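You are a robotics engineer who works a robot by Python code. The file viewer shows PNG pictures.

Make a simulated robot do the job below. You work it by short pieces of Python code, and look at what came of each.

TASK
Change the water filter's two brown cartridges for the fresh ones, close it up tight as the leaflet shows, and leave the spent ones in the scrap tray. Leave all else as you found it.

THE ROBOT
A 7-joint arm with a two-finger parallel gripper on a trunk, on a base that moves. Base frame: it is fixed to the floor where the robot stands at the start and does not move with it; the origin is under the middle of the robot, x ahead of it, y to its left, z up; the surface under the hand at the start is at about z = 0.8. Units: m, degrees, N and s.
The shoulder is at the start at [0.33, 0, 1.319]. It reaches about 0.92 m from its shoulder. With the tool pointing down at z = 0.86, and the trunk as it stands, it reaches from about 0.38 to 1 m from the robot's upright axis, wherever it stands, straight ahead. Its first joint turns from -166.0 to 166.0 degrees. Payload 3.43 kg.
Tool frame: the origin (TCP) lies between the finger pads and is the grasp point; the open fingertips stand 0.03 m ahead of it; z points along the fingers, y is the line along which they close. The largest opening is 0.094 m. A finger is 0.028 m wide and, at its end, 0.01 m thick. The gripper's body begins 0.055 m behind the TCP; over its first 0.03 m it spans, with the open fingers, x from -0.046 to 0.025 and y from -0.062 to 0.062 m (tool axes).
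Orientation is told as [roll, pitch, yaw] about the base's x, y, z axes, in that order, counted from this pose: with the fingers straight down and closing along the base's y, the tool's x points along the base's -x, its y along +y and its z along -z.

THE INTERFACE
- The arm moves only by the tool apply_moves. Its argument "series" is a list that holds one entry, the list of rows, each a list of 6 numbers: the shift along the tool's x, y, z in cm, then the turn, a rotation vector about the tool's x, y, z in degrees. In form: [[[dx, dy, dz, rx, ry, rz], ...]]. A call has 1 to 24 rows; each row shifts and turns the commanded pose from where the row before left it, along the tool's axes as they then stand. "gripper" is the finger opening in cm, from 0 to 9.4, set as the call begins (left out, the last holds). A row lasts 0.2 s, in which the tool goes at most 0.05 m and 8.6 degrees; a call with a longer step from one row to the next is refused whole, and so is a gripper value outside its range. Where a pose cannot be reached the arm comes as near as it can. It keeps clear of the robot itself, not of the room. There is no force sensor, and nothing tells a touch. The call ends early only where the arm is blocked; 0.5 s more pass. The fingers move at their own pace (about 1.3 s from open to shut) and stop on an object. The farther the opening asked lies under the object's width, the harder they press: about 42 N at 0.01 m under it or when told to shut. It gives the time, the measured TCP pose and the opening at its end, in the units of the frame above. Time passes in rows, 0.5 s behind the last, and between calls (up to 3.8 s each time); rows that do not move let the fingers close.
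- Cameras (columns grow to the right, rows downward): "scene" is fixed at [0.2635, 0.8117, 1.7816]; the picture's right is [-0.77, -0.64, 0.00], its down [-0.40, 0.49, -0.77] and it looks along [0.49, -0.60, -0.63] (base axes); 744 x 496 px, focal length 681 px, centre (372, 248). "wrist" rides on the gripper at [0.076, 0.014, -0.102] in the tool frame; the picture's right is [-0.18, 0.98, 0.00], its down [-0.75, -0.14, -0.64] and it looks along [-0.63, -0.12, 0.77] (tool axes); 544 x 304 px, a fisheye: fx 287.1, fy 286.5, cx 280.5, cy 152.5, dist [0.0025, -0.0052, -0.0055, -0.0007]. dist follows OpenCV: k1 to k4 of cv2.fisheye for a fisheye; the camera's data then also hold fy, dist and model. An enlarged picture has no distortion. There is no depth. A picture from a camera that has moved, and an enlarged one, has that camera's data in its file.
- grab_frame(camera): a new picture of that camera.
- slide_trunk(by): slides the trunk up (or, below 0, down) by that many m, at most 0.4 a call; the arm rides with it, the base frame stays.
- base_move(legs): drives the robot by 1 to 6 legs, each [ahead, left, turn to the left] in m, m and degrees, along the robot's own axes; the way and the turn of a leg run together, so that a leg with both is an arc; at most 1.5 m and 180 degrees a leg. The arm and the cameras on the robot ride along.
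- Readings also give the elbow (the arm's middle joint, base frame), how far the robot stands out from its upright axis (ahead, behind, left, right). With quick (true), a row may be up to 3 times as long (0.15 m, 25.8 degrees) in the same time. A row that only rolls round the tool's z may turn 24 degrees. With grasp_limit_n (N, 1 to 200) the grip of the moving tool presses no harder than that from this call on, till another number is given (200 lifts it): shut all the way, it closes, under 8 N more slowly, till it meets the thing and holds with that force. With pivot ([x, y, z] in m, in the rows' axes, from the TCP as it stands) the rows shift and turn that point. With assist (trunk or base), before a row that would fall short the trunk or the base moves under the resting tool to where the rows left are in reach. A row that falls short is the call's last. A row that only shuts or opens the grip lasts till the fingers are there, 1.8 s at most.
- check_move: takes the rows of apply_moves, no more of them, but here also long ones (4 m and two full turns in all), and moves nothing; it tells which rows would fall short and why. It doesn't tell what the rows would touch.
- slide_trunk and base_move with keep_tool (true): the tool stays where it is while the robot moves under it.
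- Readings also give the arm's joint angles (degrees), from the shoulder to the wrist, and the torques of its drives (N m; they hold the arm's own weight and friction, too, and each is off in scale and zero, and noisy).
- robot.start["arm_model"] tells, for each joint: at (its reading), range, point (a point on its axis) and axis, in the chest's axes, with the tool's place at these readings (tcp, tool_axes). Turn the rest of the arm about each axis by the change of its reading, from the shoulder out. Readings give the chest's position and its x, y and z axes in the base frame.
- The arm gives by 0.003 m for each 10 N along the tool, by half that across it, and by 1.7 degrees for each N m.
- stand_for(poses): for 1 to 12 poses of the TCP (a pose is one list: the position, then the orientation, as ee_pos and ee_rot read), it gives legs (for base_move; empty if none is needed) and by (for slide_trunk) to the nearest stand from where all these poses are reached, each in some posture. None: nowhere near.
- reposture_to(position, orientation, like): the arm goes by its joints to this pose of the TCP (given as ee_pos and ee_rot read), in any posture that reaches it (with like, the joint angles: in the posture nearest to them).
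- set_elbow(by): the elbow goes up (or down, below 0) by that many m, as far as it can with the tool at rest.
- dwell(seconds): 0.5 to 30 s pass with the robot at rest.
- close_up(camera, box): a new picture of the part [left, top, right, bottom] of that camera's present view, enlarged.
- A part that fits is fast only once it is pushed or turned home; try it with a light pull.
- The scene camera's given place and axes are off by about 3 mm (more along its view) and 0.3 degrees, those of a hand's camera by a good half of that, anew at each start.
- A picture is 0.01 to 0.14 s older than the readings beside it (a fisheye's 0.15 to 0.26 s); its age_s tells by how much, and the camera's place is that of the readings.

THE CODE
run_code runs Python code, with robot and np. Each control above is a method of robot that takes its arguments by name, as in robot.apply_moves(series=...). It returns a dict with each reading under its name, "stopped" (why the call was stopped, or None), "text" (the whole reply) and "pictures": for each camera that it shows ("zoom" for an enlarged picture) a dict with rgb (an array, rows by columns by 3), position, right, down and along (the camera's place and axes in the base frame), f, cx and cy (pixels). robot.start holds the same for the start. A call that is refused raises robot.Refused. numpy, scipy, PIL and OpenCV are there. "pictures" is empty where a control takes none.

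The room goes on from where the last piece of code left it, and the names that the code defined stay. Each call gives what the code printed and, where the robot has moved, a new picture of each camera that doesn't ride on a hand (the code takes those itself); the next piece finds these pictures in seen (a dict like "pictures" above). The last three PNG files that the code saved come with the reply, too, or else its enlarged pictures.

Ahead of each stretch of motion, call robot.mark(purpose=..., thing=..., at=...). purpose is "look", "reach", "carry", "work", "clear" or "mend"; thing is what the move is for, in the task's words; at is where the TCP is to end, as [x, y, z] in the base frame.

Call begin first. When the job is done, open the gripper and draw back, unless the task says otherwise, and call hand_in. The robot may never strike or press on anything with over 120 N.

Request:
begin()

```text
The code runs in /workdir/runs/start0.
clock: 0.0
ee_pos: [0.612, -0.2986, 1.2297]
ee_rot: [0.0, 0.0, 0.1]
finger_gap: 0.094
joint angles: [-8.7, 101.0, 80.8, 107.1, -103.3, -95.4, -100.0]
joint torques: [0.07, 18.23, -9.1, -2.73, -0.98, -0.05, 0.04]
elbow: [0.6956, 0.019, 1.3955]
trunk travel left (down, up): [-0.514, 0.096]
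robot x, y, heading: [-0.0016, -0.0002, -0.1]
stands out: [0.768, 0.45, 0.29, 0.361]
chest position: [0.3313, 0.0002, 1.3205]
chest axes: [[1.0, 0.0, -0.0002], [0.0, 1.0, 0.0], [0.0002, 0.0, 1.0]]
at 0 s; pictures: scene
```

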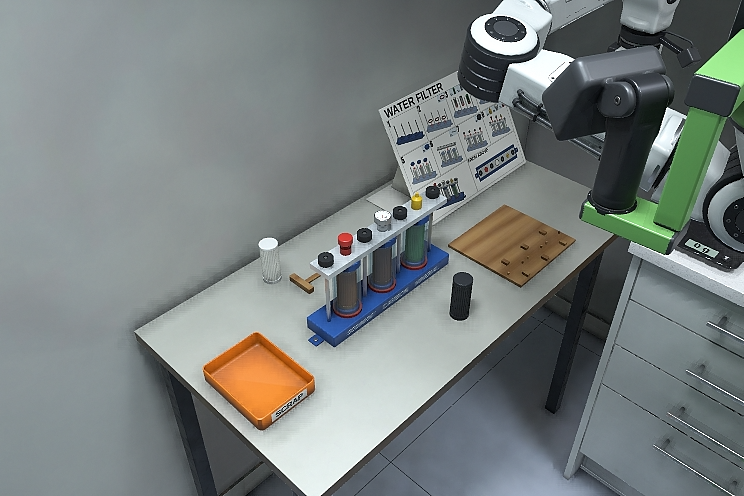

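```python
print(robot.start.keys())
print(robot.start['arm_model'])
for k,v in robot.start['pictures'].items():
    print(k, {a:b for a,b in v.items() if a!='rgb'})
from PIL import Image
def sv(p,name):
    Image.fromarray(p['rgb']).save(name)
r=robot.close_up(camera='scene',box=[370,70,540,230]); sv(r['pictures']['zoom'],'leaf.png'); print(r['text'])
r=robot.close_up(camera='scene',box=[290,170,470,350]); sv(r['pictures']['zoom'],'filt.png')
r=robot.grab_frame(camera='wrist'); sv(r['pictures']['wrist'],'w.png'); print(r['text'])
```

```text
dict_keys(['stopped', 'text', 'clock', 'ee_pos', 'ee_rot', 'finger_gap', 'joint angles', 'joint torques', 'elbow', 'trunk travel left (down, up)', 'robot x, y, heading', 'stands out', 'chest position', 'chest axes', 'pictures', 'arm_model'])
{'at': [-8.72, 101.01, 80.76, 107.15, -103.29, -95.41, -99.96], 'range': [[-164.0, 164.0], [-66.0, 124.0], [-147.0, 147.0], [2.0, 147.0], [-164.0, 164.0], [-115.0, 115.0], [-172.0, 172.0]], 'point': [[-0.0003, 0.0, 0.1003], [-0.0003, 0.0, 0.0003], [0.1077, 0.0166, 0.0216], [0.3642, 0.0185, 0.0771], [0.3822, -0.0903, 0.0956], [0.28, -0.2985, 0.1167], [0.28, -0.2985, 0.0467]], 'axis': [[0.0002, 0.0, -1.0], [0.1517, -0.9884, 0.0], [0.9702, 0.1489, 0.1911], [0.2108, -0.1301, -0.9688], [-0.172, -0.9806, 0.0943], [-0.985, 0.1727, -0.0003], [0.0003, 0.0, -1.0]], 'slides': [False, False, False, False, False, False, False], 'tcp': [0.2801, -0.2985, -0.0883], 'tool_axes': [[-1.0, -0.0002, -0.0003], [-0.0002, 1.0, 0.0], [0.0003, 0.0, -1.0]]}
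scene {'position': array([0.2635, 0.8117, 1.7816]), 'right': array([-0.7713, -0.6364,  0.    ]), 'down': array([-0.4024,  0.4877, -0.7748]), 'along': array([ 0.4931, -0.5976, -0.6323]), 'f': 681.4, 'cx': 372.0, 'cy': 248.0, 'age_s': 0.077}
wrist {'position': array([ 0.5359, -0.2855,  1.3321]), 'right': array([ 1.834e-01,  9.830e-01, -7.000e-04]), 'down': array([ 0.7539, -0.1402,  0.6418]), 'along': array([ 0.6309, -0.1183, -0.7669]), 'f': 287.1, 'cx': 280.5, 'cy': 152.5, 'fy': 286.5, 'dist': array([ 0.0025, -0.0052, -0.0055, -0.0007]), 'model': 'fisheye', 'age_s': 0.192}
3.10 times; it has an f, cx and cy of its own
taken
at 0 s; pictures: leaf.png, filt.png, w.png
```

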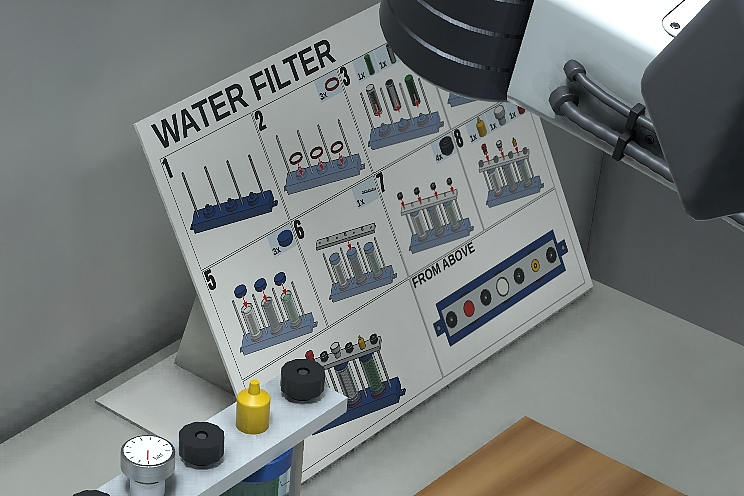

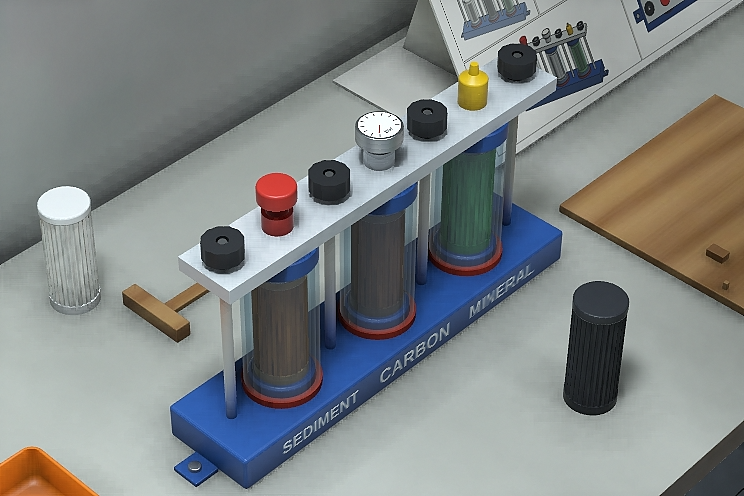

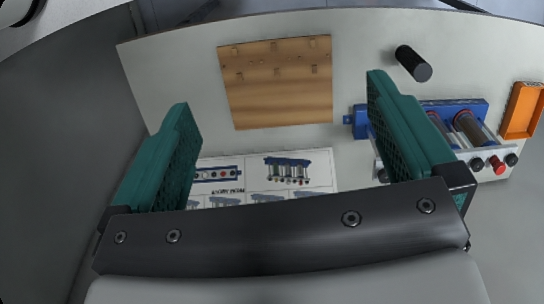

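```python
r=robot.close_up(camera='scene',box=[380,85,480,152]); sv(r['pictures']['zoom'],'l1.png'); print(r['text'])
r=robot.close_up(camera='scene',box=[390,125,490,192]); sv(r['pictures']['zoom'],'l2.png')
r=robot.close_up(camera='scene',box=[440,85,540,152]); sv(r['pictures']['zoom'],'l3.png')
```

```text
7.40 times; it has an f, cx and cy of its own
at 0 s; pictures: l1.png, l2.png, l3.png
```

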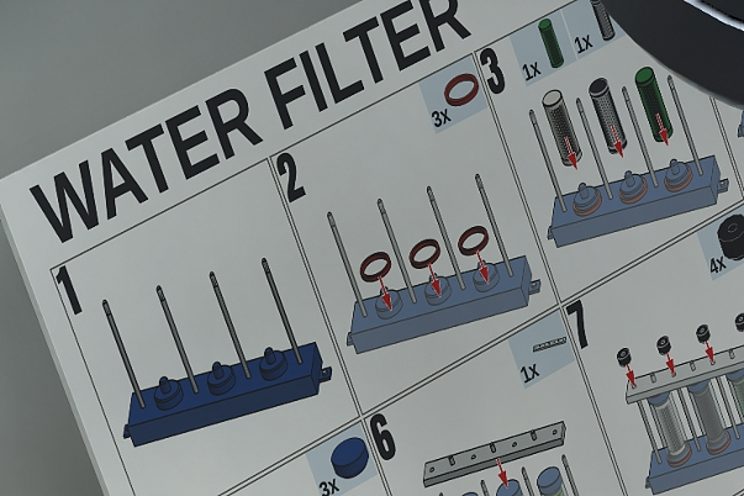

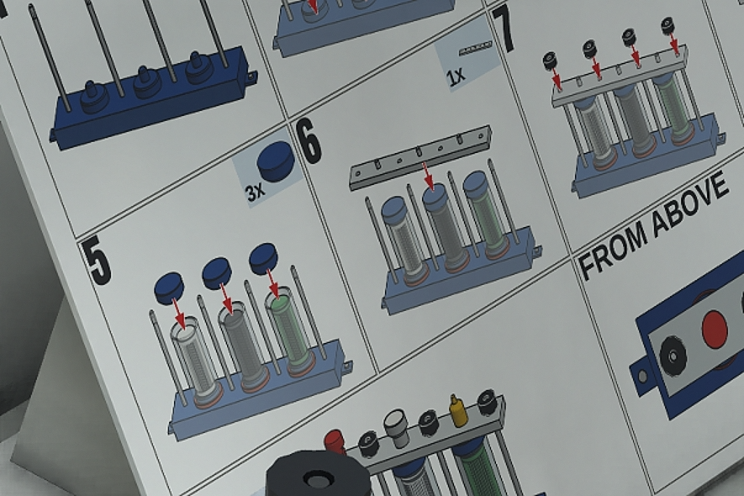

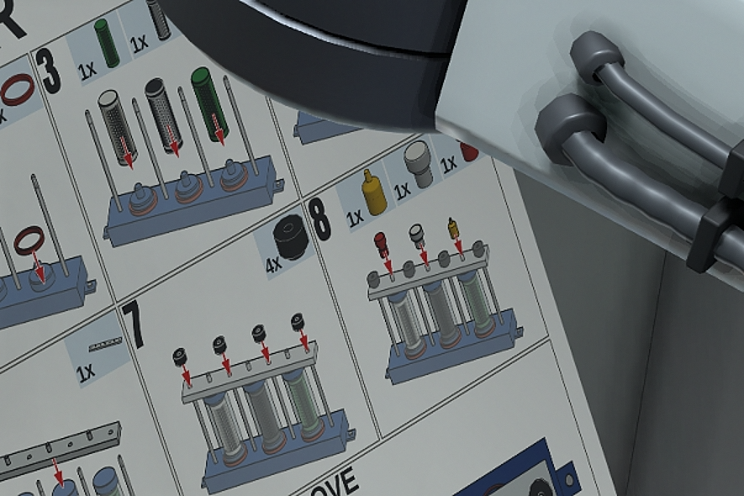

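```python
r=robot.close_up(camera='scene',box=[300,205,400,285]); sv(r['pictures']['zoom'],'l1.png'); print(r['text'])
r=robot.close_up(camera='scene',box=[440,195,590,295]); sv(r['pictures']['zoom'],'l2.png')
r=robot.close_up(camera='scene',box=[250,230,400,350]); sv(r['pictures']['zoom'],'l3.png')
```

```text
6.20 times; it has an f, cx and cy of its own
at 0 s; pictures: l1.png, l2.png, l3.png
```

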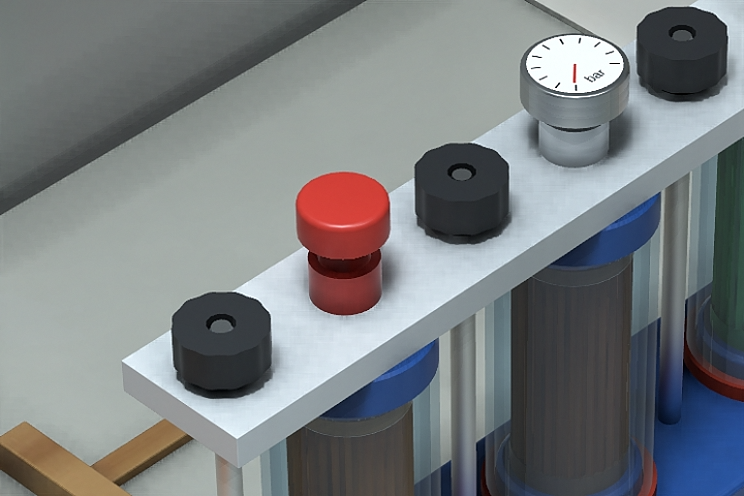

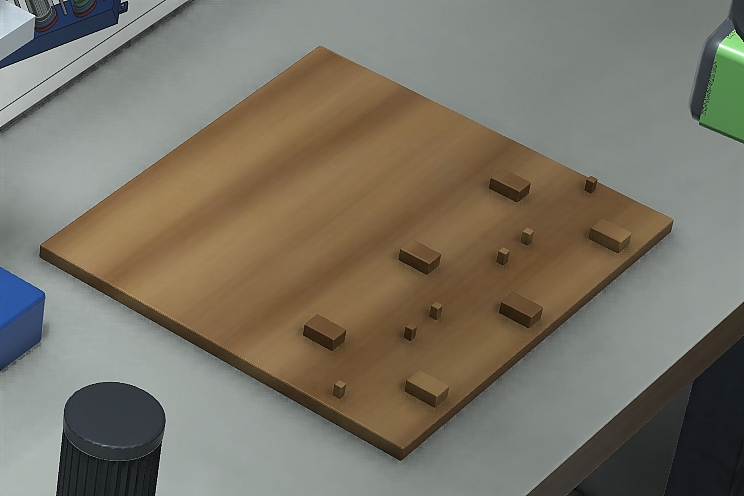

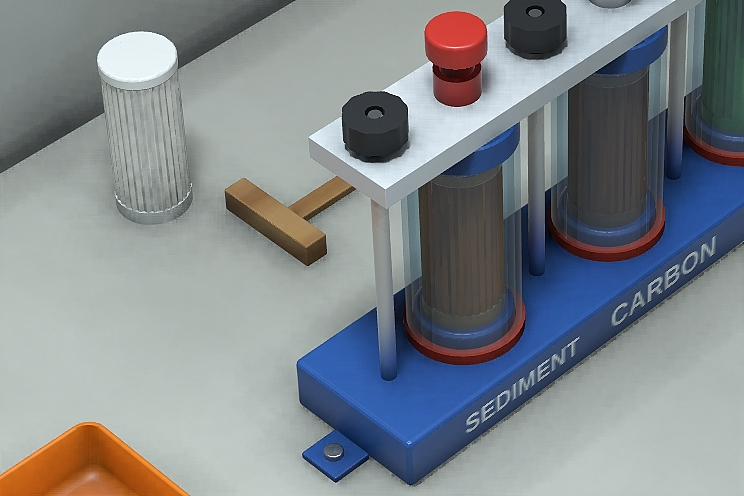

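```python
import cv2
from scipy.spatial.transform import Rotation as R
P={}
def ray(p,u,v):
    if p.get('model')=='fisheye':
        K=np.array([[p['f'],0,p['cx']],[0,p['fy'],p['cy']],[0,0,1]])
        x,y=cv2.fisheye.undistortPoints(np.array([[[u,v]]],float),K,np.array(p['dist']))[0,0]
    else:
        x=(u-p['cx'])/p['f']; y=(v-p['cy'])/p.get('fy',p['f'])
    d=p['along']+x*p['right']+y*p['down']
    return np.array(p['position']),d/np.linalg.norm(d)
def onz(p,u,v,z):
    o,d=ray(p,u,v); return o+d*(z-o[2])/d[2]
def proj(p,X):
    X=np.asarray(X,float); q=X-p['position']; c=np.array([q@p['right'],q@p['down'],q@p['along']]).T
    if p.get('model')=='fisheye':
        K=np.array([[p['f'],0,p['cx']],[0,p['fy'],p['cy']],[0,0,1]])
        c=np.atleast_2d(c)
        o=cv2.fisheye.distortPoints((c[:,:2]/c[:,2:]).reshape(-1,1,2),K,np.array(p['dist'])).reshape(-1,2)
        return o[0] if X.ndim==1 else o
    return np.stack([p['cx']+p['f']*c[...,0]/c[...,2],p['cy']+p.get('fy',p['f'])*c[...,1]/c[...,2]],-1)
def tri(*obs):
    A=np.zeros((3,3));b=np.zeros(3);rs=[]
    for p,u,v in obs:
        o,d=ray(p,u,v);M=np.eye(3)-np.outer(d,d);A+=M;b+=M@o;rs.append((o,M))
    X=np.linalg.solve(A,b)
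    return X,[round(float(np.linalg.norm(M@(X-o))),4) for o,M in rs]
def zoom(cam,box,name):
    r=robot.close_up(camera=cam,box=[int(b) for b in box]); p=r['pictures']['zoom']; P[name]=p; sv(p,name+'.png'); return p
def grab(cam,name):
    r=robot.grab_frame(camera=cam); p=r['pictures'][cam]; P[name]=p; sv(p,name+'.png'); return p
np.set_printoptions(precision=4,suppress=True,linewidth=150)
p=zoom('wrist',[400,30,544,190],'w0a'); print({a:b for a,b in p.items() if a!='rgb'},p['rgb'].shape)
p=zoom('wrist',[190,20,380,140],'w0b')
p=zoom('wrist',[180,130,360,220],'w0c')
```

```text
{'position': array([ 0.5359, -0.2855,  1.3321]), 'right': array([ 0.1834,  0.983 , -0.0007]), 'down': array([ 0.7539, -0.1402,  0.6418]), 'along': array([ 0.6309, -0.1183, -0.7669]), 'f': 522.6, 'cx': -232.7, 'cy': 402.9, 'age_s': 0.192} (544, 544, 3)
at 0 s; pictures: w0a.png, w0b.png, w0c.png
```

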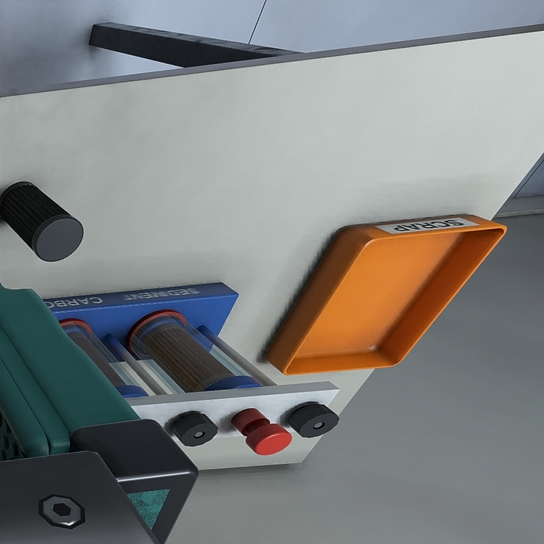

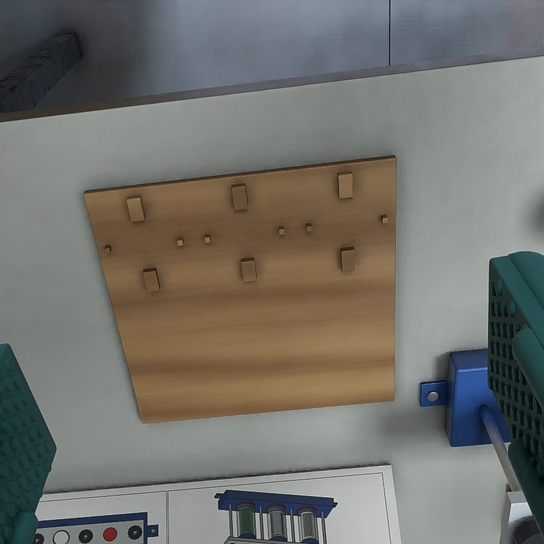

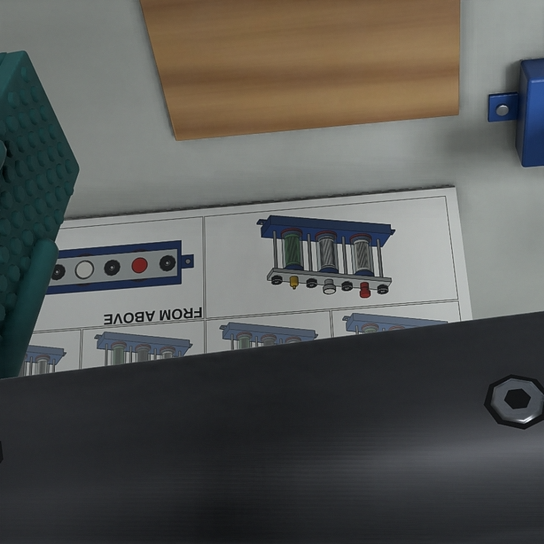

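```python
a=zoom('scene',[300,205,400,285],'s_top'); b=zoom('scene',[440,195,590,295],'s_board'); c=zoom('scene',[250,230,400,350],'s_l'); d=zoom('scene',[290,170,470,350],'s_f')
wa=P['w0a'];wb=P['w0b']
print('nut1',tri((a,220,325),(wa,318,424)))
print('nut2',tri((a,461,173),(wa,199,433)))
print('red',tri((a,343,200),(wa,272,443)))
print('board', tri((b,402,450),(wb,396,157)),tri((b,673,219),(wb,85,192)),tri((b,321,46),(wb,142,422)),tri((b,40,247),(wb,394,401)))
print('dark top',tri((b,114,415),(wa,59,240)))
print('bar corner',tri((a,122,362),(wa,338,390)),tri((a,238,440),(wa,338,390)))
S=robot.start['pictures']['scene']
for n,uv in dict(t1=(135,331),t2=(307,496),t3=(617,235),t4=(527,162)).items(): print(n,onz(S,*uv,0.8))
```

```text
nut1 (array([0.9305, 0.1362, 0.9887]), [0.0007, 0.0007])
nut2 (array([0.9227, 0.0362, 0.9889]), [0.0008, 0.0008])
red (array([0.9268, 0.0855, 1.0066]), [0.001, 0.001])
board (array([ 0.7038, -0.2202,  0.8003]), [0.0012, 0.0012]) (array([ 0.6867, -0.4397,  0.8013]), [0.0013, 0.0013]) (array([ 0.8861, -0.4559,  0.802 ]), [0.0022, 0.0022]) (array([ 0.9035, -0.235 ,  0.8025]), [0.0027, 0.0027])
dark top (array([ 0.7612, -0.07  ,  0.8917]), [0.0014, 0.0014])
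bar corner (array([0.931 , 0.1653, 0.974 ]), [0.0166, 0.0166]) (array([0.9079, 0.1552, 0.9709]), [0.0018, 0.0018])
t1 [1.2258 0.3837 0.8   ]
t2 [0.7147 0.4259 0.8   ]
t3 [ 0.6187 -0.5168  0.8   ]
t4 [ 0.9401 -0.6646  0.8   ]
at 0 s; pictures: s_board.png, s_l.png, s_f.png
```

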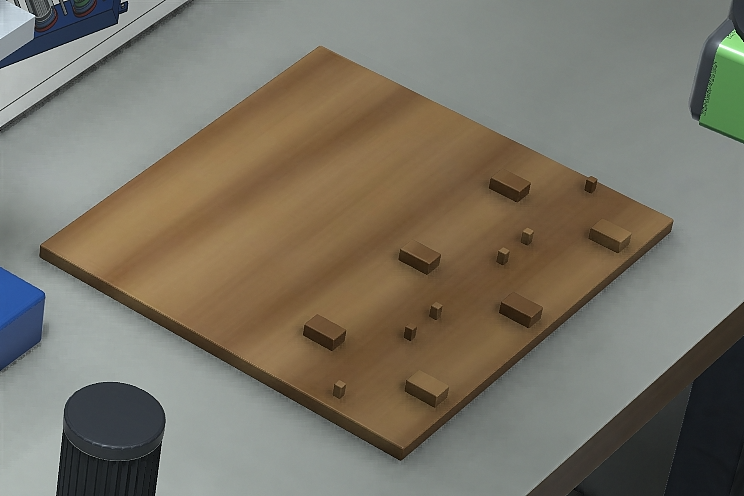

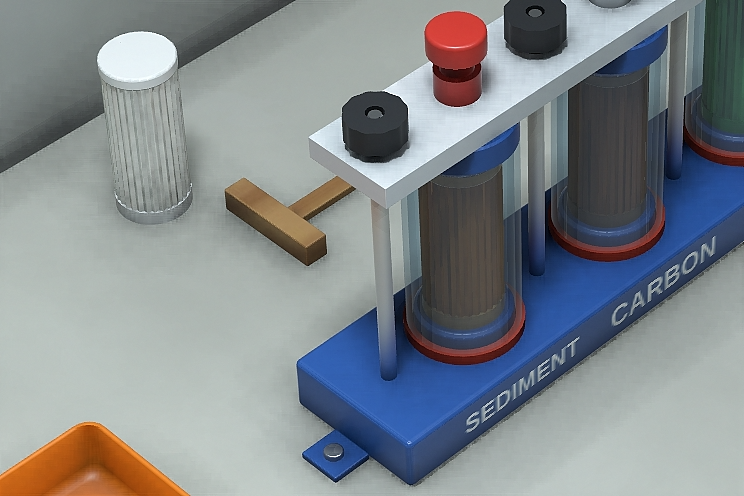

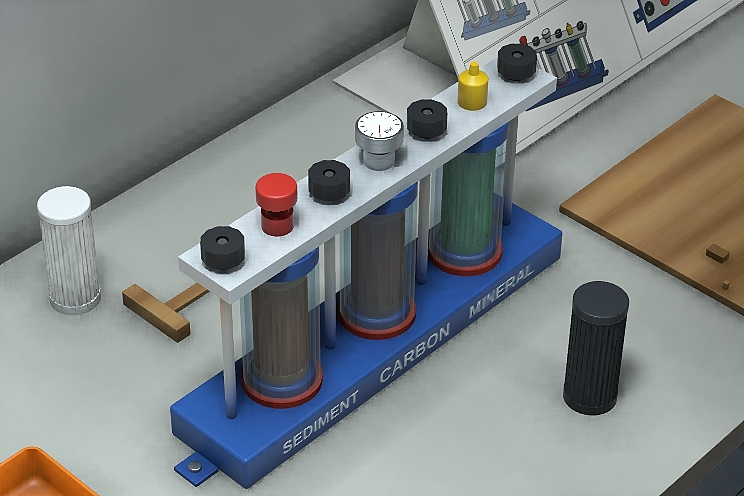

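```python
e=zoom('scene',[305,255,425,335],'s_tube'); f=zoom('scene',[360,175,480,255],'s_top2'); g=zoom('scene',[230,225,350,305],'s_white')
```

```text
at 0 s; pictures: s_tube.png, s_top2.png, s_white.png
```

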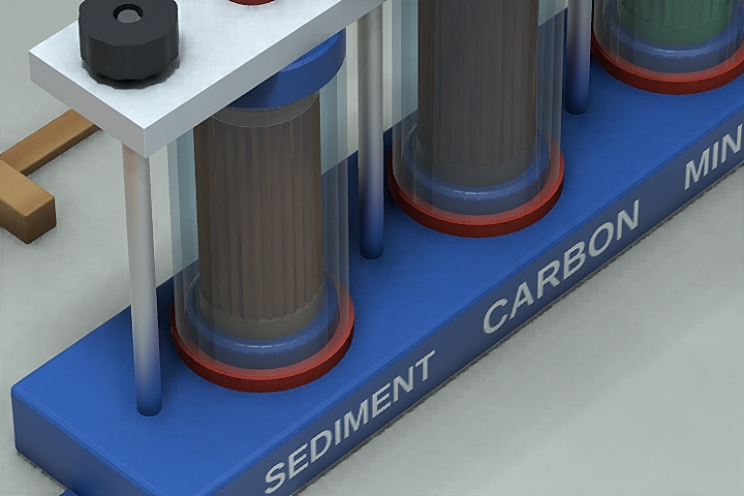

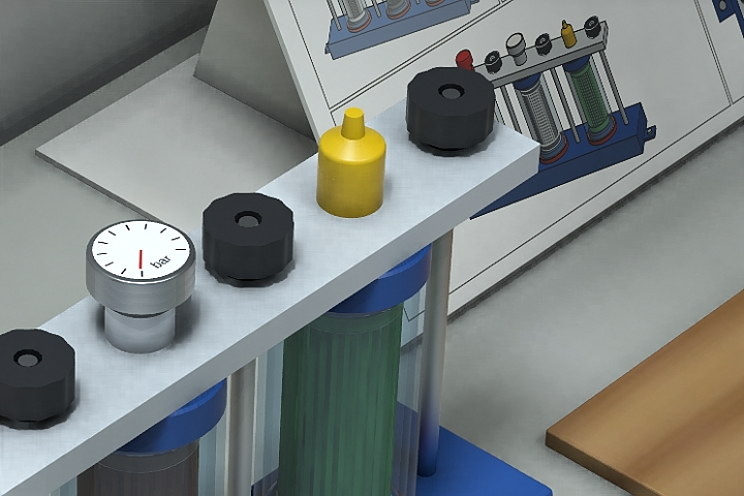

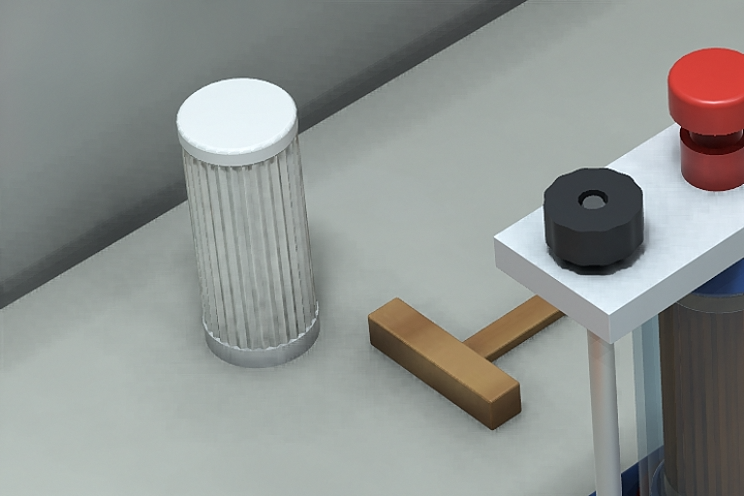

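```python
h=zoom('scene',[400,245,520,325],'s_dark'); i=zoom('scene',[180,320,345,430],'s_tray'); j=zoom('scene',[340,205,460,285],'s_mid')
```

```text
at 0 s; pictures: s_dark.png, s_tray.png, s_mid.png
```

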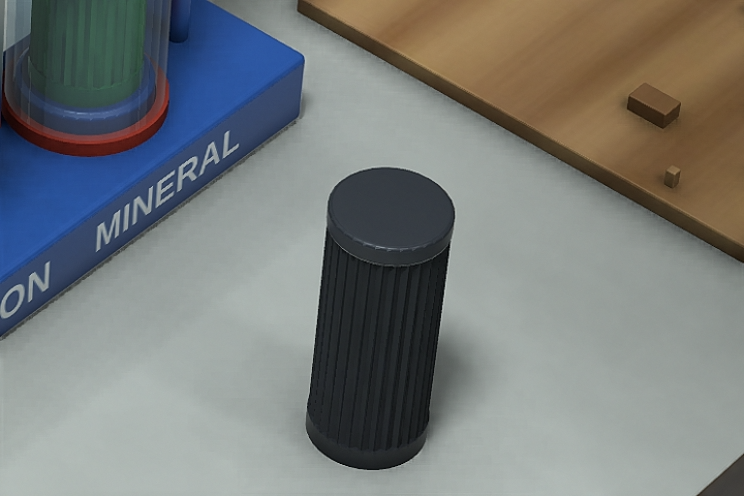

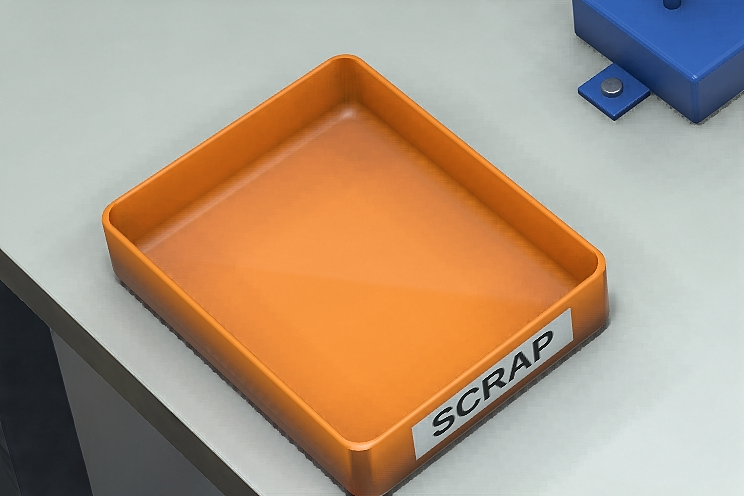

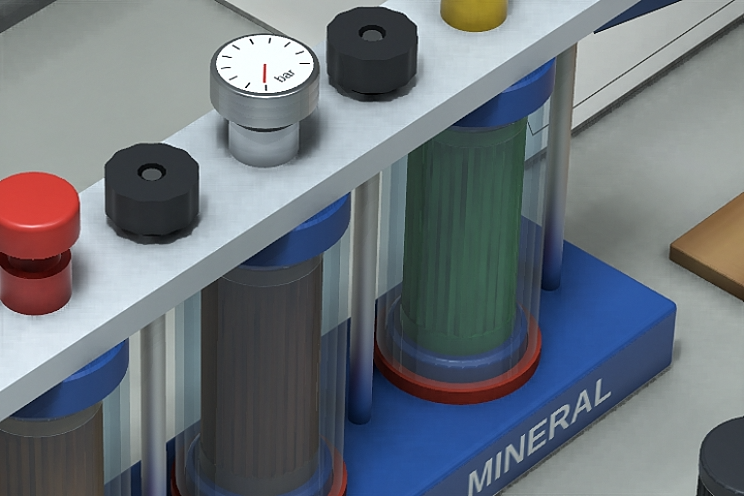

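```python
def vert(p,u,v,xy):
    # height on the vertical line xy nearest the ray
    o,d=ray(p,u,v); t=((np.array(xy[:2])-o[:2])@d[:2])/(d[:2]@d[:2]); X=o+t*d
    return round(float(X[2]),4), round(float(np.linalg.norm(X[:2]-np.array(xy[:2]))),4)
def wid(p,px,X): return px*((np.array(X)-p['position'])@p['along'])/p['f']
zt=0.989
for n,(p,u,v) in dict(n1=(a,220,324),n2=(a,461,172),n2b=(f,29,357),n3=(f,248,218),n4=(f,451,92)).items():
    X=onz(p,u,v,zt); print(n,X)
print('nut w',wid(a,100,[0.93,0.136,0.989]),'hole',wid(a,29,[0.93,0.136,0.989]))
print('rod w',wid(e,25,[0.93,0.136,0.83]))
print('rod base',vert(e,149,407,[0.9305,0.1362]),vert(e,372,251,[0.9227,0.0362]))
for z in (0.965,0.968,0.971):
    print('bar',z,onz(a,122,362,z),onz(a,238,440,z),onz(f,541,144,z))
X=onz(a,238,440,0.968); print('bar bottom',vert(a,240,468,X))
for z in (0.793,):
    print('base',onz(c,411,485,z),onz(h,301,118,z),onz(c,299,405,z))
    X=onz(c,411,485,z); print('base top',vert(c,411,444,X))
    X=onz(h,301,118,z); print('base top',vert(h,304,57,X))
    print('dark bottom',onz(h,366,425,z), wid(h,120,[0.76,-0.07,z]))
    print('white bottom',onz(g,262,326,z), wid(g,115,onz(g,262,326,z)))
    X=onz(g,262,326,z); print('white top',vert(g,237,116,X))
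    X=onz(h,366,425,z); print('dark top',vert(h,391,209,X))
    print('rest',onz(g,493,430,z),onz(g,521,411,z),onz(g,370,343,z)); X=onz(g,493,430,z); print(vert(g,491,403,X))
    print('tray',onz(i,608,325,z),onz(i,116,278,z))
print('tray rim',[onz(i,u,v,0.828) for u,v in [(345,52),(102,212),(360,453),(608,258)]])
print('ring w',wid(e,185,[0.9266,0.086,0.825]),'tube',wid(e,172,[0.9266,0.086,0.85]))
for u,v in [(325,325),(427,382),(339,385),(410,328),(420,252),(521,303),(436,307),(503,252),(510,181),(610,230),(527,233),(591,180)]:
    print(onz(b,u,v,0.809))
```

```text
n1 [0.9297 0.1366 0.989 ]
n2 [0.9218 0.0366 0.989 ]
n2b [0.9217 0.0358 0.989 ]
n3 [ 0.9142 -0.0637  0.989 ]
n4 [ 0.9056 -0.1626  0.989 ]
nut w 0.029201336252810985 hole 0.008468387513315185
rod w 0.007895290271037993
rod base (0.826, 0.0003) (0.8257, 0.0006)
bar 0.965 [0.9604 0.1477 0.965 ] [0.9102 0.1516 0.965 ] [ 0.8838 -0.1862  0.965 ]
bar 0.968 [0.9579 0.1501 0.968 ] [0.9079 0.154  0.968 ] [ 0.8815 -0.1825  0.968 ]
bar 0.971 [0.9553 0.1526 0.971 ] [0.9055 0.1564 0.971 ] [ 0.8792 -0.1789  0.971 ]
bar bottom (0.9571, 0.0001)
base [0.8962 0.1598 0.793 ] [ 0.8668 -0.1877  0.793 ] [0.973  0.1557 0.793 ]
base top (0.8208, 0.001)
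base top (0.8214, 0.0009)
dark bottom [ 0.7612 -0.0722  0.793 ] 0.03967768540655699
white bottom [1.1372 0.0943 0.793 ] 0.04041523082943975
white top (0.8877, 0.0003)
dark top (0.8889, 0.0002)
rest [1.0377 0.0814 0.793 ] [1.0369 0.0683 0.793 ] [1.1016 0.0765 0.793 ]
(0.8055, 0.0)
tray [0.8505 0.264  0.793 ] [1.0228 0.3748 0.793 ]
tray rim [array([1.0167, 0.248 , 0.828 ]), array([1.0269, 0.3717, 0.828 ]), array([0.86  , 0.3865, 0.828 ]), array([0.8527, 0.2589, 0.828 ])]
ring w 0.059798687501479465 tube 0.05495301714285714
[ 0.7668 -0.2614  0.809 ]
[ 0.7125 -0.2563  0.809 ]
[ 0.7411 -0.2302  0.809 ]
[ 0.7366 -0.2837  0.809 ]
[ 0.7601 -0.3338  0.809 ]
[ 0.7069 -0.3306  0.809 ]
[ 0.7349 -0.3039  0.809 ]
[ 0.7308 -0.358   0.809 ]
[ 0.7541 -0.4073  0.809 ]
[ 0.7007 -0.4037  0.809 ]
[ 0.7291 -0.3774  0.809 ]
[ 0.7252 -0.4322  0.809 ]
at 0 s; pictures: none, as the robot has not moved
```

```python
poses=[[1.137,0.094,0.895,0,0,-94.5],[1.137,0.094,1.0,0,0,-94.5],[0.94,0.32,0.90,0,0,-94.5],[0.93,0.136,1.0,0,0,-94.5],[0.906,-0.163,1.0,0,0,-94.5],[0.76,-0.07,0.895,0,0,-94.5],[0.79,0.05,0.83,0,0,-94.5],[1.06,-0.03,0.84,0,0,-94.5],[0.926,0.086,1.10,0,0,-94.5]]
r=robot.stand_for(poses=poses); print(r['text'])
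AM=robot.start['arm_model']
q0=np.array(AM['at']);pts=np.array(AM['point']);axs=np.array(AM['axis']);axs/=np.linalg.norm(axs,axis=1)[:,None]
def fk(q):
    Rm=np.eye(3);t=np.zeros(3);J=[]
    for k in range(7):
        J.append((Rm@pts[k]+t,Rm@axs[k]))
        Rk=R.from_rotvec(axs[k]*np.radians(q[k]-q0[k])).as_matrix()
        t=t+Rm@(pts[k]-Rk@pts[k]);Rm=Rm@Rk
    return Rm@np.array(AM['tcp'])+t, Rm@np.array(AM['tool_axes']).T, J
print(fk(q0)[:2])
# leaflet & surroundings
print('leaflet foot',onz(f,36,152,0.795),onz(f,195,76,0.795))
print('leaflet bottom',tri((wb,391,464),(d,523,158)), onz(wb,391,464,0.795), onz(S,527,162,0.795))
for z in (1.0,1.03,1.06): print('leaflet top',onz(S,379,110,z))
print('cabinet',onz(S,565,477,0), 'leg', onz(S,553,410,0))
```

```text
legs: [[0.3, 0.0, 0.0]]
by: 0.0
(array([ 0.2801, -0.2985, -0.0883]), array([[-1.    , -0.0002,  0.0003],
       [-0.0002,  1.    ,  0.    ],
       [-0.0003,  0.    , -1.    ]]))
leaflet foot [ 1.1673 -0.2593  0.795 ] [ 1.1515 -0.3431  0.795 ]
leaflet bottom (array([ 0.9502, -0.2442,  0.827 ]), [0.0048, 0.0048]) [ 0.9831 -0.2417  0.795 ] [ 0.9436 -0.6722  0.795 ]
leaflet top [ 1.1952 -0.344   1.    ]
leaflet top [ 1.1594 -0.2996  1.03  ]
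leaflet top [ 1.1237 -0.2553  1.06  ]
cabinet [ 0.5417 -0.4136 -0.    ] leg [ 0.6836 -0.6081  0.    ]
at 0 s; pictures: scene
```

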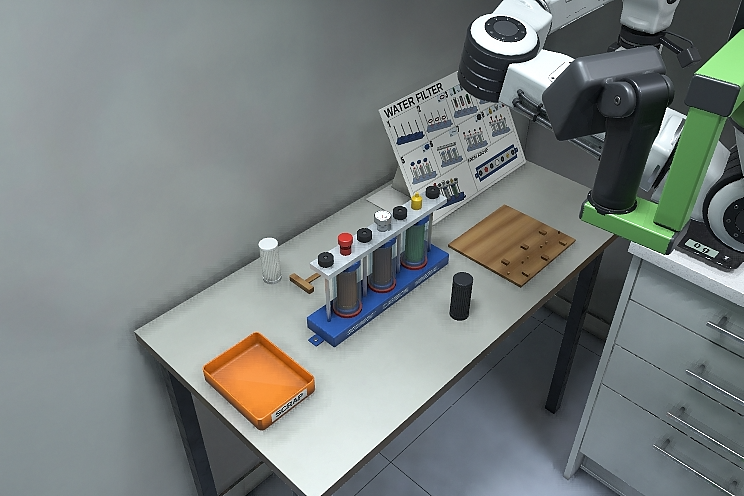

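```python
R0=np.diag([-1.,1,-1])
def Rof(rot): return R.from_euler('xyz',rot,degrees=True).as_matrix()@R0
def Ryaw(y): return Rof([0,0,y])
ST={}
def upd(r):
    ST['r']=r; ST['p']=np.array(r['ee_pos']); ST['rot']=np.array(r['ee_rot']); ST['R']=Rof(r['ee_rot']); ST['q']=np.array(r['joint angles']); ST['gap']=r['finger_gap']
def show(r):
    s=f"t={r['clock']} p={r['ee_pos']} rot={r['ee_rot']} gap={r['finger_gap']} q={r['joint angles']} tq={r['joint torques']}"
    if 'cp' in ST: s+=f" meas-cmd(mm)={np.round((np.array(r['ee_pos'])-ST['cp'])*1000,1)}"
    if r['stopped']: s+=' STOPPED '+str(r['stopped'])
    print(s)
robot.mark(purpose='reach',thing='water filter',at=[0.832,-0.299,1.23])
r=robot.base_move(legs=[[0.22,0,0]]); upd(r); print(r['text'])
w=grab('wrist','w1')
```

```text
clock: 2.4
ee_pos: [0.8303, -0.2978, 1.2312]
ee_rot: [0.0, 0.1, 0.2]
finger_gap: 0.094
joint angles: [-8.7, 101.0, 80.8, 107.2, -103.3, -95.4, -100.0]
joint torques: [0.11, 18.46, -9.08, -1.9, -0.93, -0.03, 0.0]
elbow: [0.9118, 0.0209, 1.3966]
trunk travel left (down, up): [-0.514, 0.096]
robot x, y, heading: [0.2194, -0.0041, 0.2]
stands out: [0.769, 0.45, 0.29, 0.361]
chest position: [0.5501, 0.0002, 1.3194]
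chest axes: [[1.0, 0.0016, -0.0003], [-0.0016, 1.0, 0.0], [0.0003, 0.0, 1.0]]
at 2 s; pictures: scene, w1.png
```

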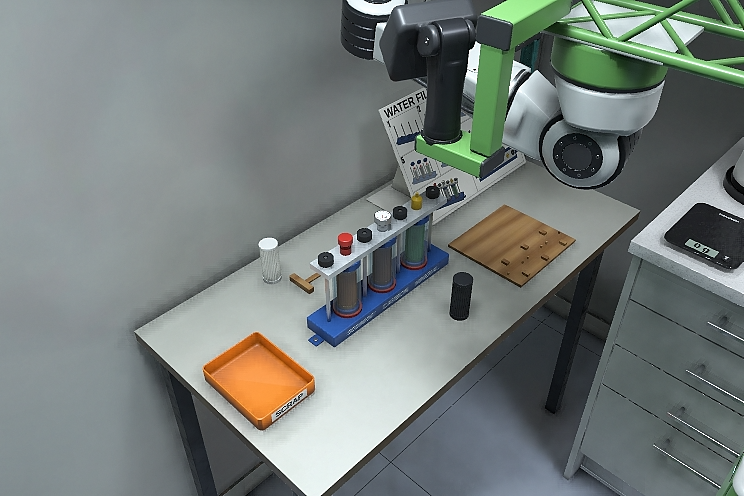

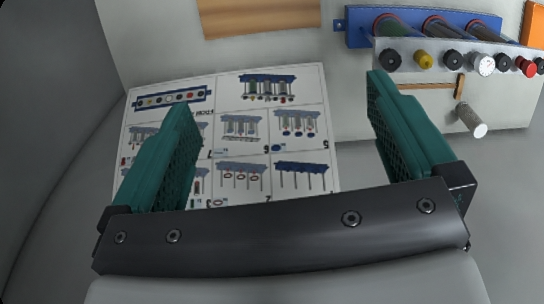

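```python
p=zoom('wrist',[330,0,470,110],'w1a'); p=zoom('wrist',[420,20,544,150],'w1b'); p=zoom('wrist',[120,55,350,215],'w1c')
```

```text
at 2 s; pictures: w1a.png, w1b.png, w1c.png
```

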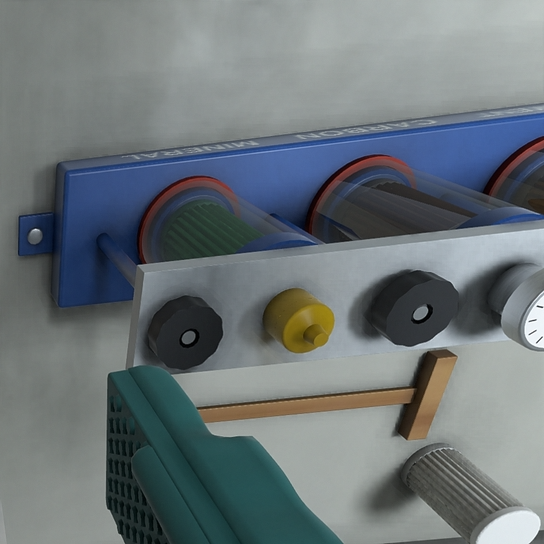

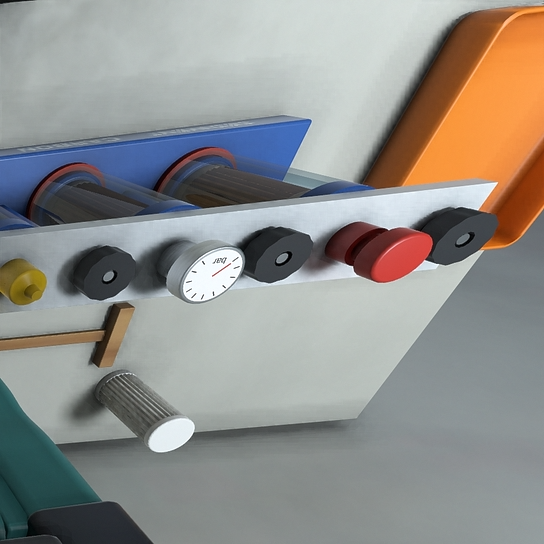

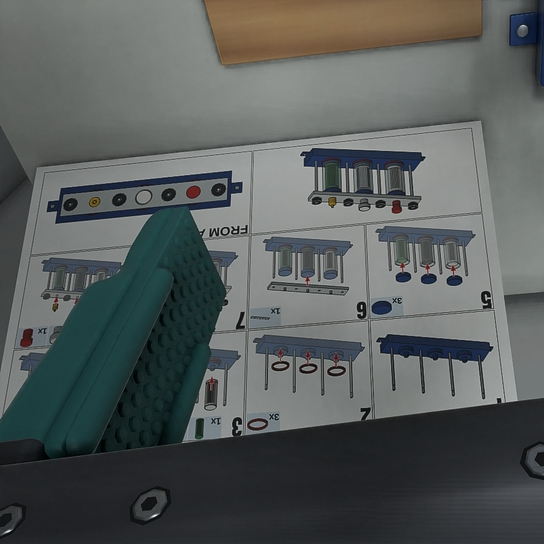

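```python
p=zoom('wrist',[350,60,490,200],'fr'); p=zoom('wrist',[85,90,225,230],'fl')
w1a,w1b=P['w1a'],P['w1b']
print('n4',tri((f,451,93),(w1a,188,337)))
print('n3',tri((f,248,219),(w1a,420,313)))
print('n2',tri((a,461,173),(w1b,283,258)))
print('n1',tri((a,220,325),(w1b,463,239)))
print('gauge',tri((a,574,64),(w1b,214,274)))
print('white',tri((g,237,116),(w1b,171,435)))
print('rest',tri((g,491,403),(w1a,457,355)),tri((g,369,315),(w1a,425,440)),tri((g,520,384),(w1a,436,352)),tri((g,398,297),(w1a,406,438)))
print('barcorner',tri((f,541,144),(w1a,143,270)))
```

```text
n4 (array([ 0.9072, -0.1636,  0.9881]), [0.001, 0.001])
n3 (array([ 0.9148, -0.0636,  0.989 ]), [0.0008, 0.0008])
n2 (array([0.9223, 0.037 , 0.9894]), [0.0009, 0.0009])
n1 (array([0.93  , 0.1369, 0.9893]), [0.0007, 0.0007])
gauge (array([ 0.9178, -0.0124,  1.0044]), [0.0006, 0.0006])
white (array([1.1324, 0.0985, 0.8941]), [0.0012, 0.0012])
rest (array([1.035 , 0.0847, 0.8103]), [0.0009, 0.0009]) (array([1.099 , 0.0795, 0.8116]), [0.002, 0.002]) (array([1.0325, 0.0712, 0.8093]), [0.0009, 0.0009]) (array([1.0968, 0.0663, 0.8108]), [0.0006, 0.0006])
barcorner (array([ 0.8804, -0.1797,  0.9704]), [0.0006, 0.0006])
at 2 s; pictures: fr.png, fl.png
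```

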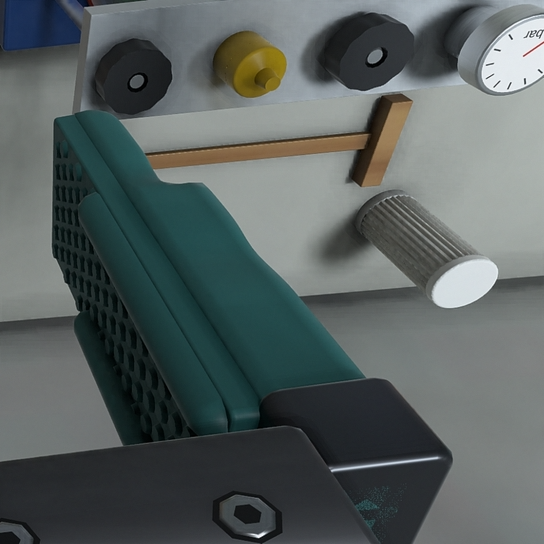

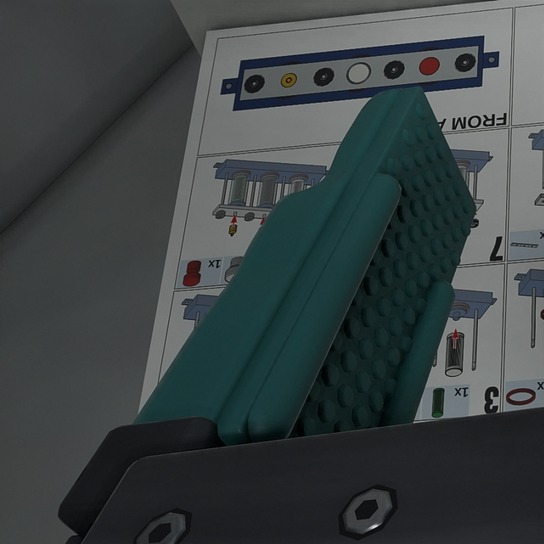

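```python
def totool(p):
    q=dict(p); q['position']=ST['R'].T@(p['position']-ST['p'])
    for k in ('right','down','along'): q[k]=ST['R'].T@p[k]
    return q
fr=totool(P['fr']); fl=totool(P['fl']); print(fr['position'],fr['right'],fr['down'],fr['along'])
def onpl(p,u,v,ax,val):
    o,d=ray(p,u,v); return o+d*(val-o[ax])/d[ax]
print('right finger, inner face y=.047')
for uv in [(54,118),(52,255),(76,315),(80,205),(190,432)]: print(uv,onpl(fr,*uv,1,0.047))
print('right side x=.014')
for uv in [(54,118),(76,114),(108,112),(135,140),(160,182),(203,184),(250,245),(365,378),(260,400),(228,430),(385,380),(452,455)]: print(uv,onpl(fr,*uv,0,0.014))
print('left inner')
for uv in [(422,88),(476,210),(452,285),(402,185),(288,437)]: print(uv,onpl(fl,*uv,1,-0.047))
print('left side')
for uv in [(422,88),(378,93),(350,130),(322,182),(283,197),(230,285),(134,422)]: print(uv,onpl(fl,*uv,0,0.014))
```

```text
[ 0.0767  0.0147 -0.1004] [-0.1868  0.9824 -0.0008] [-0.7526 -0.1436 -0.6426] [-0.6314 -0.1194  0.7662]
right finger, inner face y=.047
(54, 118) [0.0129 0.047  0.0316]
(52, 255) [-0.0161  0.047   0.0317]
(76, 315) [-0.0173  0.047   0.0136]
(80, 205) [0.0056 0.047  0.0138]
(190, 432) [ 0.0026  0.047  -0.0351]
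right side x=.014
(54, 118) [0.014  0.0464 0.0293]
(76, 114) [0.014  0.0501 0.0293]
(108, 112) [0.014  0.0551 0.028 ]
(135, 140) [0.014  0.056  0.0166]
(160, 182) [0.014  0.0552 0.0029]
(203, 184) [0.014  0.0603 0.0005]
(250, 245) [ 0.014   0.06   -0.0156]
(365, 378) [ 0.014   0.0606 -0.041 ]
(260, 400) [ 0.014   0.05   -0.0421]
(228, 430) [ 0.014   0.0455 -0.0455]
(385, 380) [ 0.014   0.0622 -0.0416]
(452, 455) [ 0.014   0.0624 -0.0518]
left inner
(422, 88) [ 0.0145 -0.047   0.0275]
(476, 210) [-0.0115 -0.047   0.0266]
(452, 285) [-0.012  -0.047   0.0062]
(402, 185) [ 0.009  -0.047   0.0069]
(288, 437) [ 0.0084 -0.047  -0.0407]
left side
(422, 88) [ 0.014  -0.0475  0.0286]
(378, 93) [ 0.014  -0.0559  0.0296]
(350, 130) [ 0.014  -0.0571  0.018 ]
(322, 182) [ 0.014  -0.0566  0.0034]
(283, 197) [ 0.014  -0.0619  0.001 ]
(230, 285) [ 0.014  -0.0614 -0.0184]
(134, 422) [ 0.014  -0.0626 -0.0407]
at 2 s; pictures: none, as the robot has not moved
```

```python
ST['cp']=np.array([0.8306,-0.298,1.2306]); ST['cR']=Ryaw(0.15); ST['cyaw']=0.15
LOG=[]
def dense(pts,blend):
    pts=[np.array(p,float) for p in pts]; out=[pts[0]]
    def line(a,b):
        n=max(2,int(np.linalg.norm(b-a)/0.0005)); return [a+(b-a)*t for t in np.linspace(0,1,n)[1:]]
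    cur=pts[0]
    for k in range(1,len(pts)-1):
        l0=np.linalg.norm(pts[k]-pts[k-1]); l1=np.linalg.norm(pts[k+1]-pts[k])
        bl=blend[k-1] if hasattr(blend,'__len__') else blend
        b0=min(bl,np.linalg.norm(pts[k]-cur), l0 if k==1 else l0); b1=min(bl,l1 if k==len(pts)-2 else l1/2)
        A=pts[k]+(pts[k-1]-pts[k])/l0*b0; B=pts[k]+(pts[k+1]-pts[k])/l1*b1
        if np.linalg.norm(A-cur)>1e-6: out+=line(cur,A)
        n=max(4,int((b0+b1)/0.0005))
        out+=[(1-t)**2*A+2*t*(1-t)*pts[k]+t*t*B for t in np.linspace(0,1,n)[1:]]; cur=B
    if np.linalg.norm(pts[-1]-cur)>1e-6: out+=line(cur,pts[-1])
    return np.array(out)
def plan(wps,yaw=None,blend=0.04,v=0.04,acc=0.012,ys=(0,1),slow0=(0,0.01),slow1=(0,0.01),w=8.0):
    """list of (pos,yaw) per row. slow0/slow1=(length, m per row) at the start/end"""
    D=dense([ST['cp']]+list(wps),blend); ds=np.linalg.norm(np.diff(D,axis=0),axis=1); s=np.r_[0,np.cumsum(ds)]; L=s[-1]
    y0=ST['cyaw']; y1=y0 if yaw is None else yaw
    u=np.clip((s/L-ys[0])/(ys[1]-ys[0]),0,1); e=0.2
    h=np.where(u<e,u*u/(2*e*(1-e)),np.where(u>1-e,1-(1-u)**2/(2*e*(1-e)),(u-e/2)/(1-e)))
    Y=y0+(y1-y0)*h
    vm=np.full(len(s),v); dy=np.abs(np.gradient(Y,s)); vm=np.minimum(vm,w/np.maximum(dy,1e-9))
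    vm[s<slow0[0]]=np.minimum(vm[s<slow0[0]],slow0[1]); m=s>L-slow1[0]; vm[m]=np.minimum(vm[m],slow1[1])
    vm[0]=min(vm[0],0.002); vm[-1]=min(vm[-1],0.001)
    for k in range(1,len(s)): vm[k]=min(vm[k],np.sqrt(vm[k-1]**2+2*acc*ds[k-1]))
    for k in range(len(s)-2,-1,-1): vm[k]=min(vm[k],np.sqrt(vm[k+1]**2+2*acc*ds[k]))
    T=np.r_[0,np.cumsum(2*ds/(vm[1:]+vm[:-1]))]; n=max(1,int(np.ceil(T[-1])))
    tt=np.linspace(0,T[-1],n+1)[1:]
    return [(np.array([np.interp(t,T,D[:,c]) for c in range(3)]),float(np.interp(t,T,Y))) for t in tt]
def torows(seq):
    p,Rm=ST['cp'].copy(),ST['cR'].copy(); rows=[]
    for q,y in seq:
        R2=TILT@Ryaw(y)
        rows.append([float(x) for x in np.r_[Rm.T@(q-p)*100, np.degrees(R.from_matrix(Rm.T@R2).as_rotvec())]]); p,Rm=q,R2
    return rows
TILT=np.eye(3)
def run(seq,gripper=None,quiet=False,**kw):
    n=len(seq); k=int(np.ceil(n/24)); cuts=[round(i*n/k) for i in range(k+1)]
    for i in range(k):
        part=seq[cuts[i]:cuts[i+1]]; rows=torows(part); args=dict(series=[rows],**kw)
        if gripper is not None and i==0: args['gripper']=gripper
        r=robot.apply_moves(**args); upd(r)
        ST['cp']=np.array(part[-1][0]); ST['cyaw']=part[-1][1]; ST['cR']=TILT@Ryaw(part[-1][1])
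        LOG.append((ST['cp'].copy(),ST['cyaw'],ST['p'].copy(),ST['rot'].copy(),ST['gap'],ST['q'].copy(),np.array(r['joint torques'])))
        if not quiet or r['stopped']: show(r)
        if r['stopped']: print(r['text']); raise RuntimeError('stopped')
    return r
def chk(seq):
    r=robot.check_move(series=[torows(seq[:24])]); print(len(seq),'rows',r['text'])
YP=-94.5
NUT={1:np.array([0.9300,0.1365]),2:np.array([0.9223,0.0367]),3:np.array([0.9146,-0.0632]),4:np.array([0.9069,-0.1631])}
seq=plan([[0.895,-0.18,1.15],[*NUT[4],1.065]],yaw=YP,blend=0.07)
chk(seq)
robot.mark(purpose='reach',thing='filter nut 4',at=[*NUT[4],1.008])
r=run(seq,gripper=4.6); print(r['text'])
w=grab('wrist','w2'); p=zoom('wrist',[210,20,350,160],'w2a'); p=zoom('scene',[370,115,490,235],'s2')
```

```text
15 rows every row is in reach
t=5.8 p=[0.9067, -0.1621, 1.0654] rot=[-0.3, 0.0, -94.4] gap=0.0458 q=[-32.5, 81.6, 92.7, 112.6, -81.4, -90.9, 14.3] tq=[-0.17, 17.84, -9.06, 1.27, -0.9, -0.1, -0.05] meas-cmd(mm)=[-0.2  1.   0.4]
clock: 5.8
ee_pos: [0.9067, -0.1621, 1.0654]
ee_rot: [-0.3, 0.0, -94.4]
finger_gap: 0.0458
joint angles: [-32.5, 81.6, 92.7, 112.6, -81.4, -90.9, 14.3]
joint torques: [-0.17, 17.84, -9.06, 1.27, -0.9, -0.1, -0.05]
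elbow: [0.8778, 0.1668, 1.2713]
joints allow a turn about the tool's z of: [150.0, -190.0]
trunk travel left (down, up): [-0.514, 0.096]
robot x, y, heading: [0.2192, -0.0041, 0.2]
stands out: [0.794, 0.45, 0.29, 0.29]
chest position: [0.5493, 0.0006, 1.3289]
chest axes: [[1.0, 0.0016, -0.0002], [-0.0016, 1.0, 0.0], [0.0002, 0.0, 1.0]]
at 6 s; pictures: scene, w2.png, w2a.png, s2.png
```

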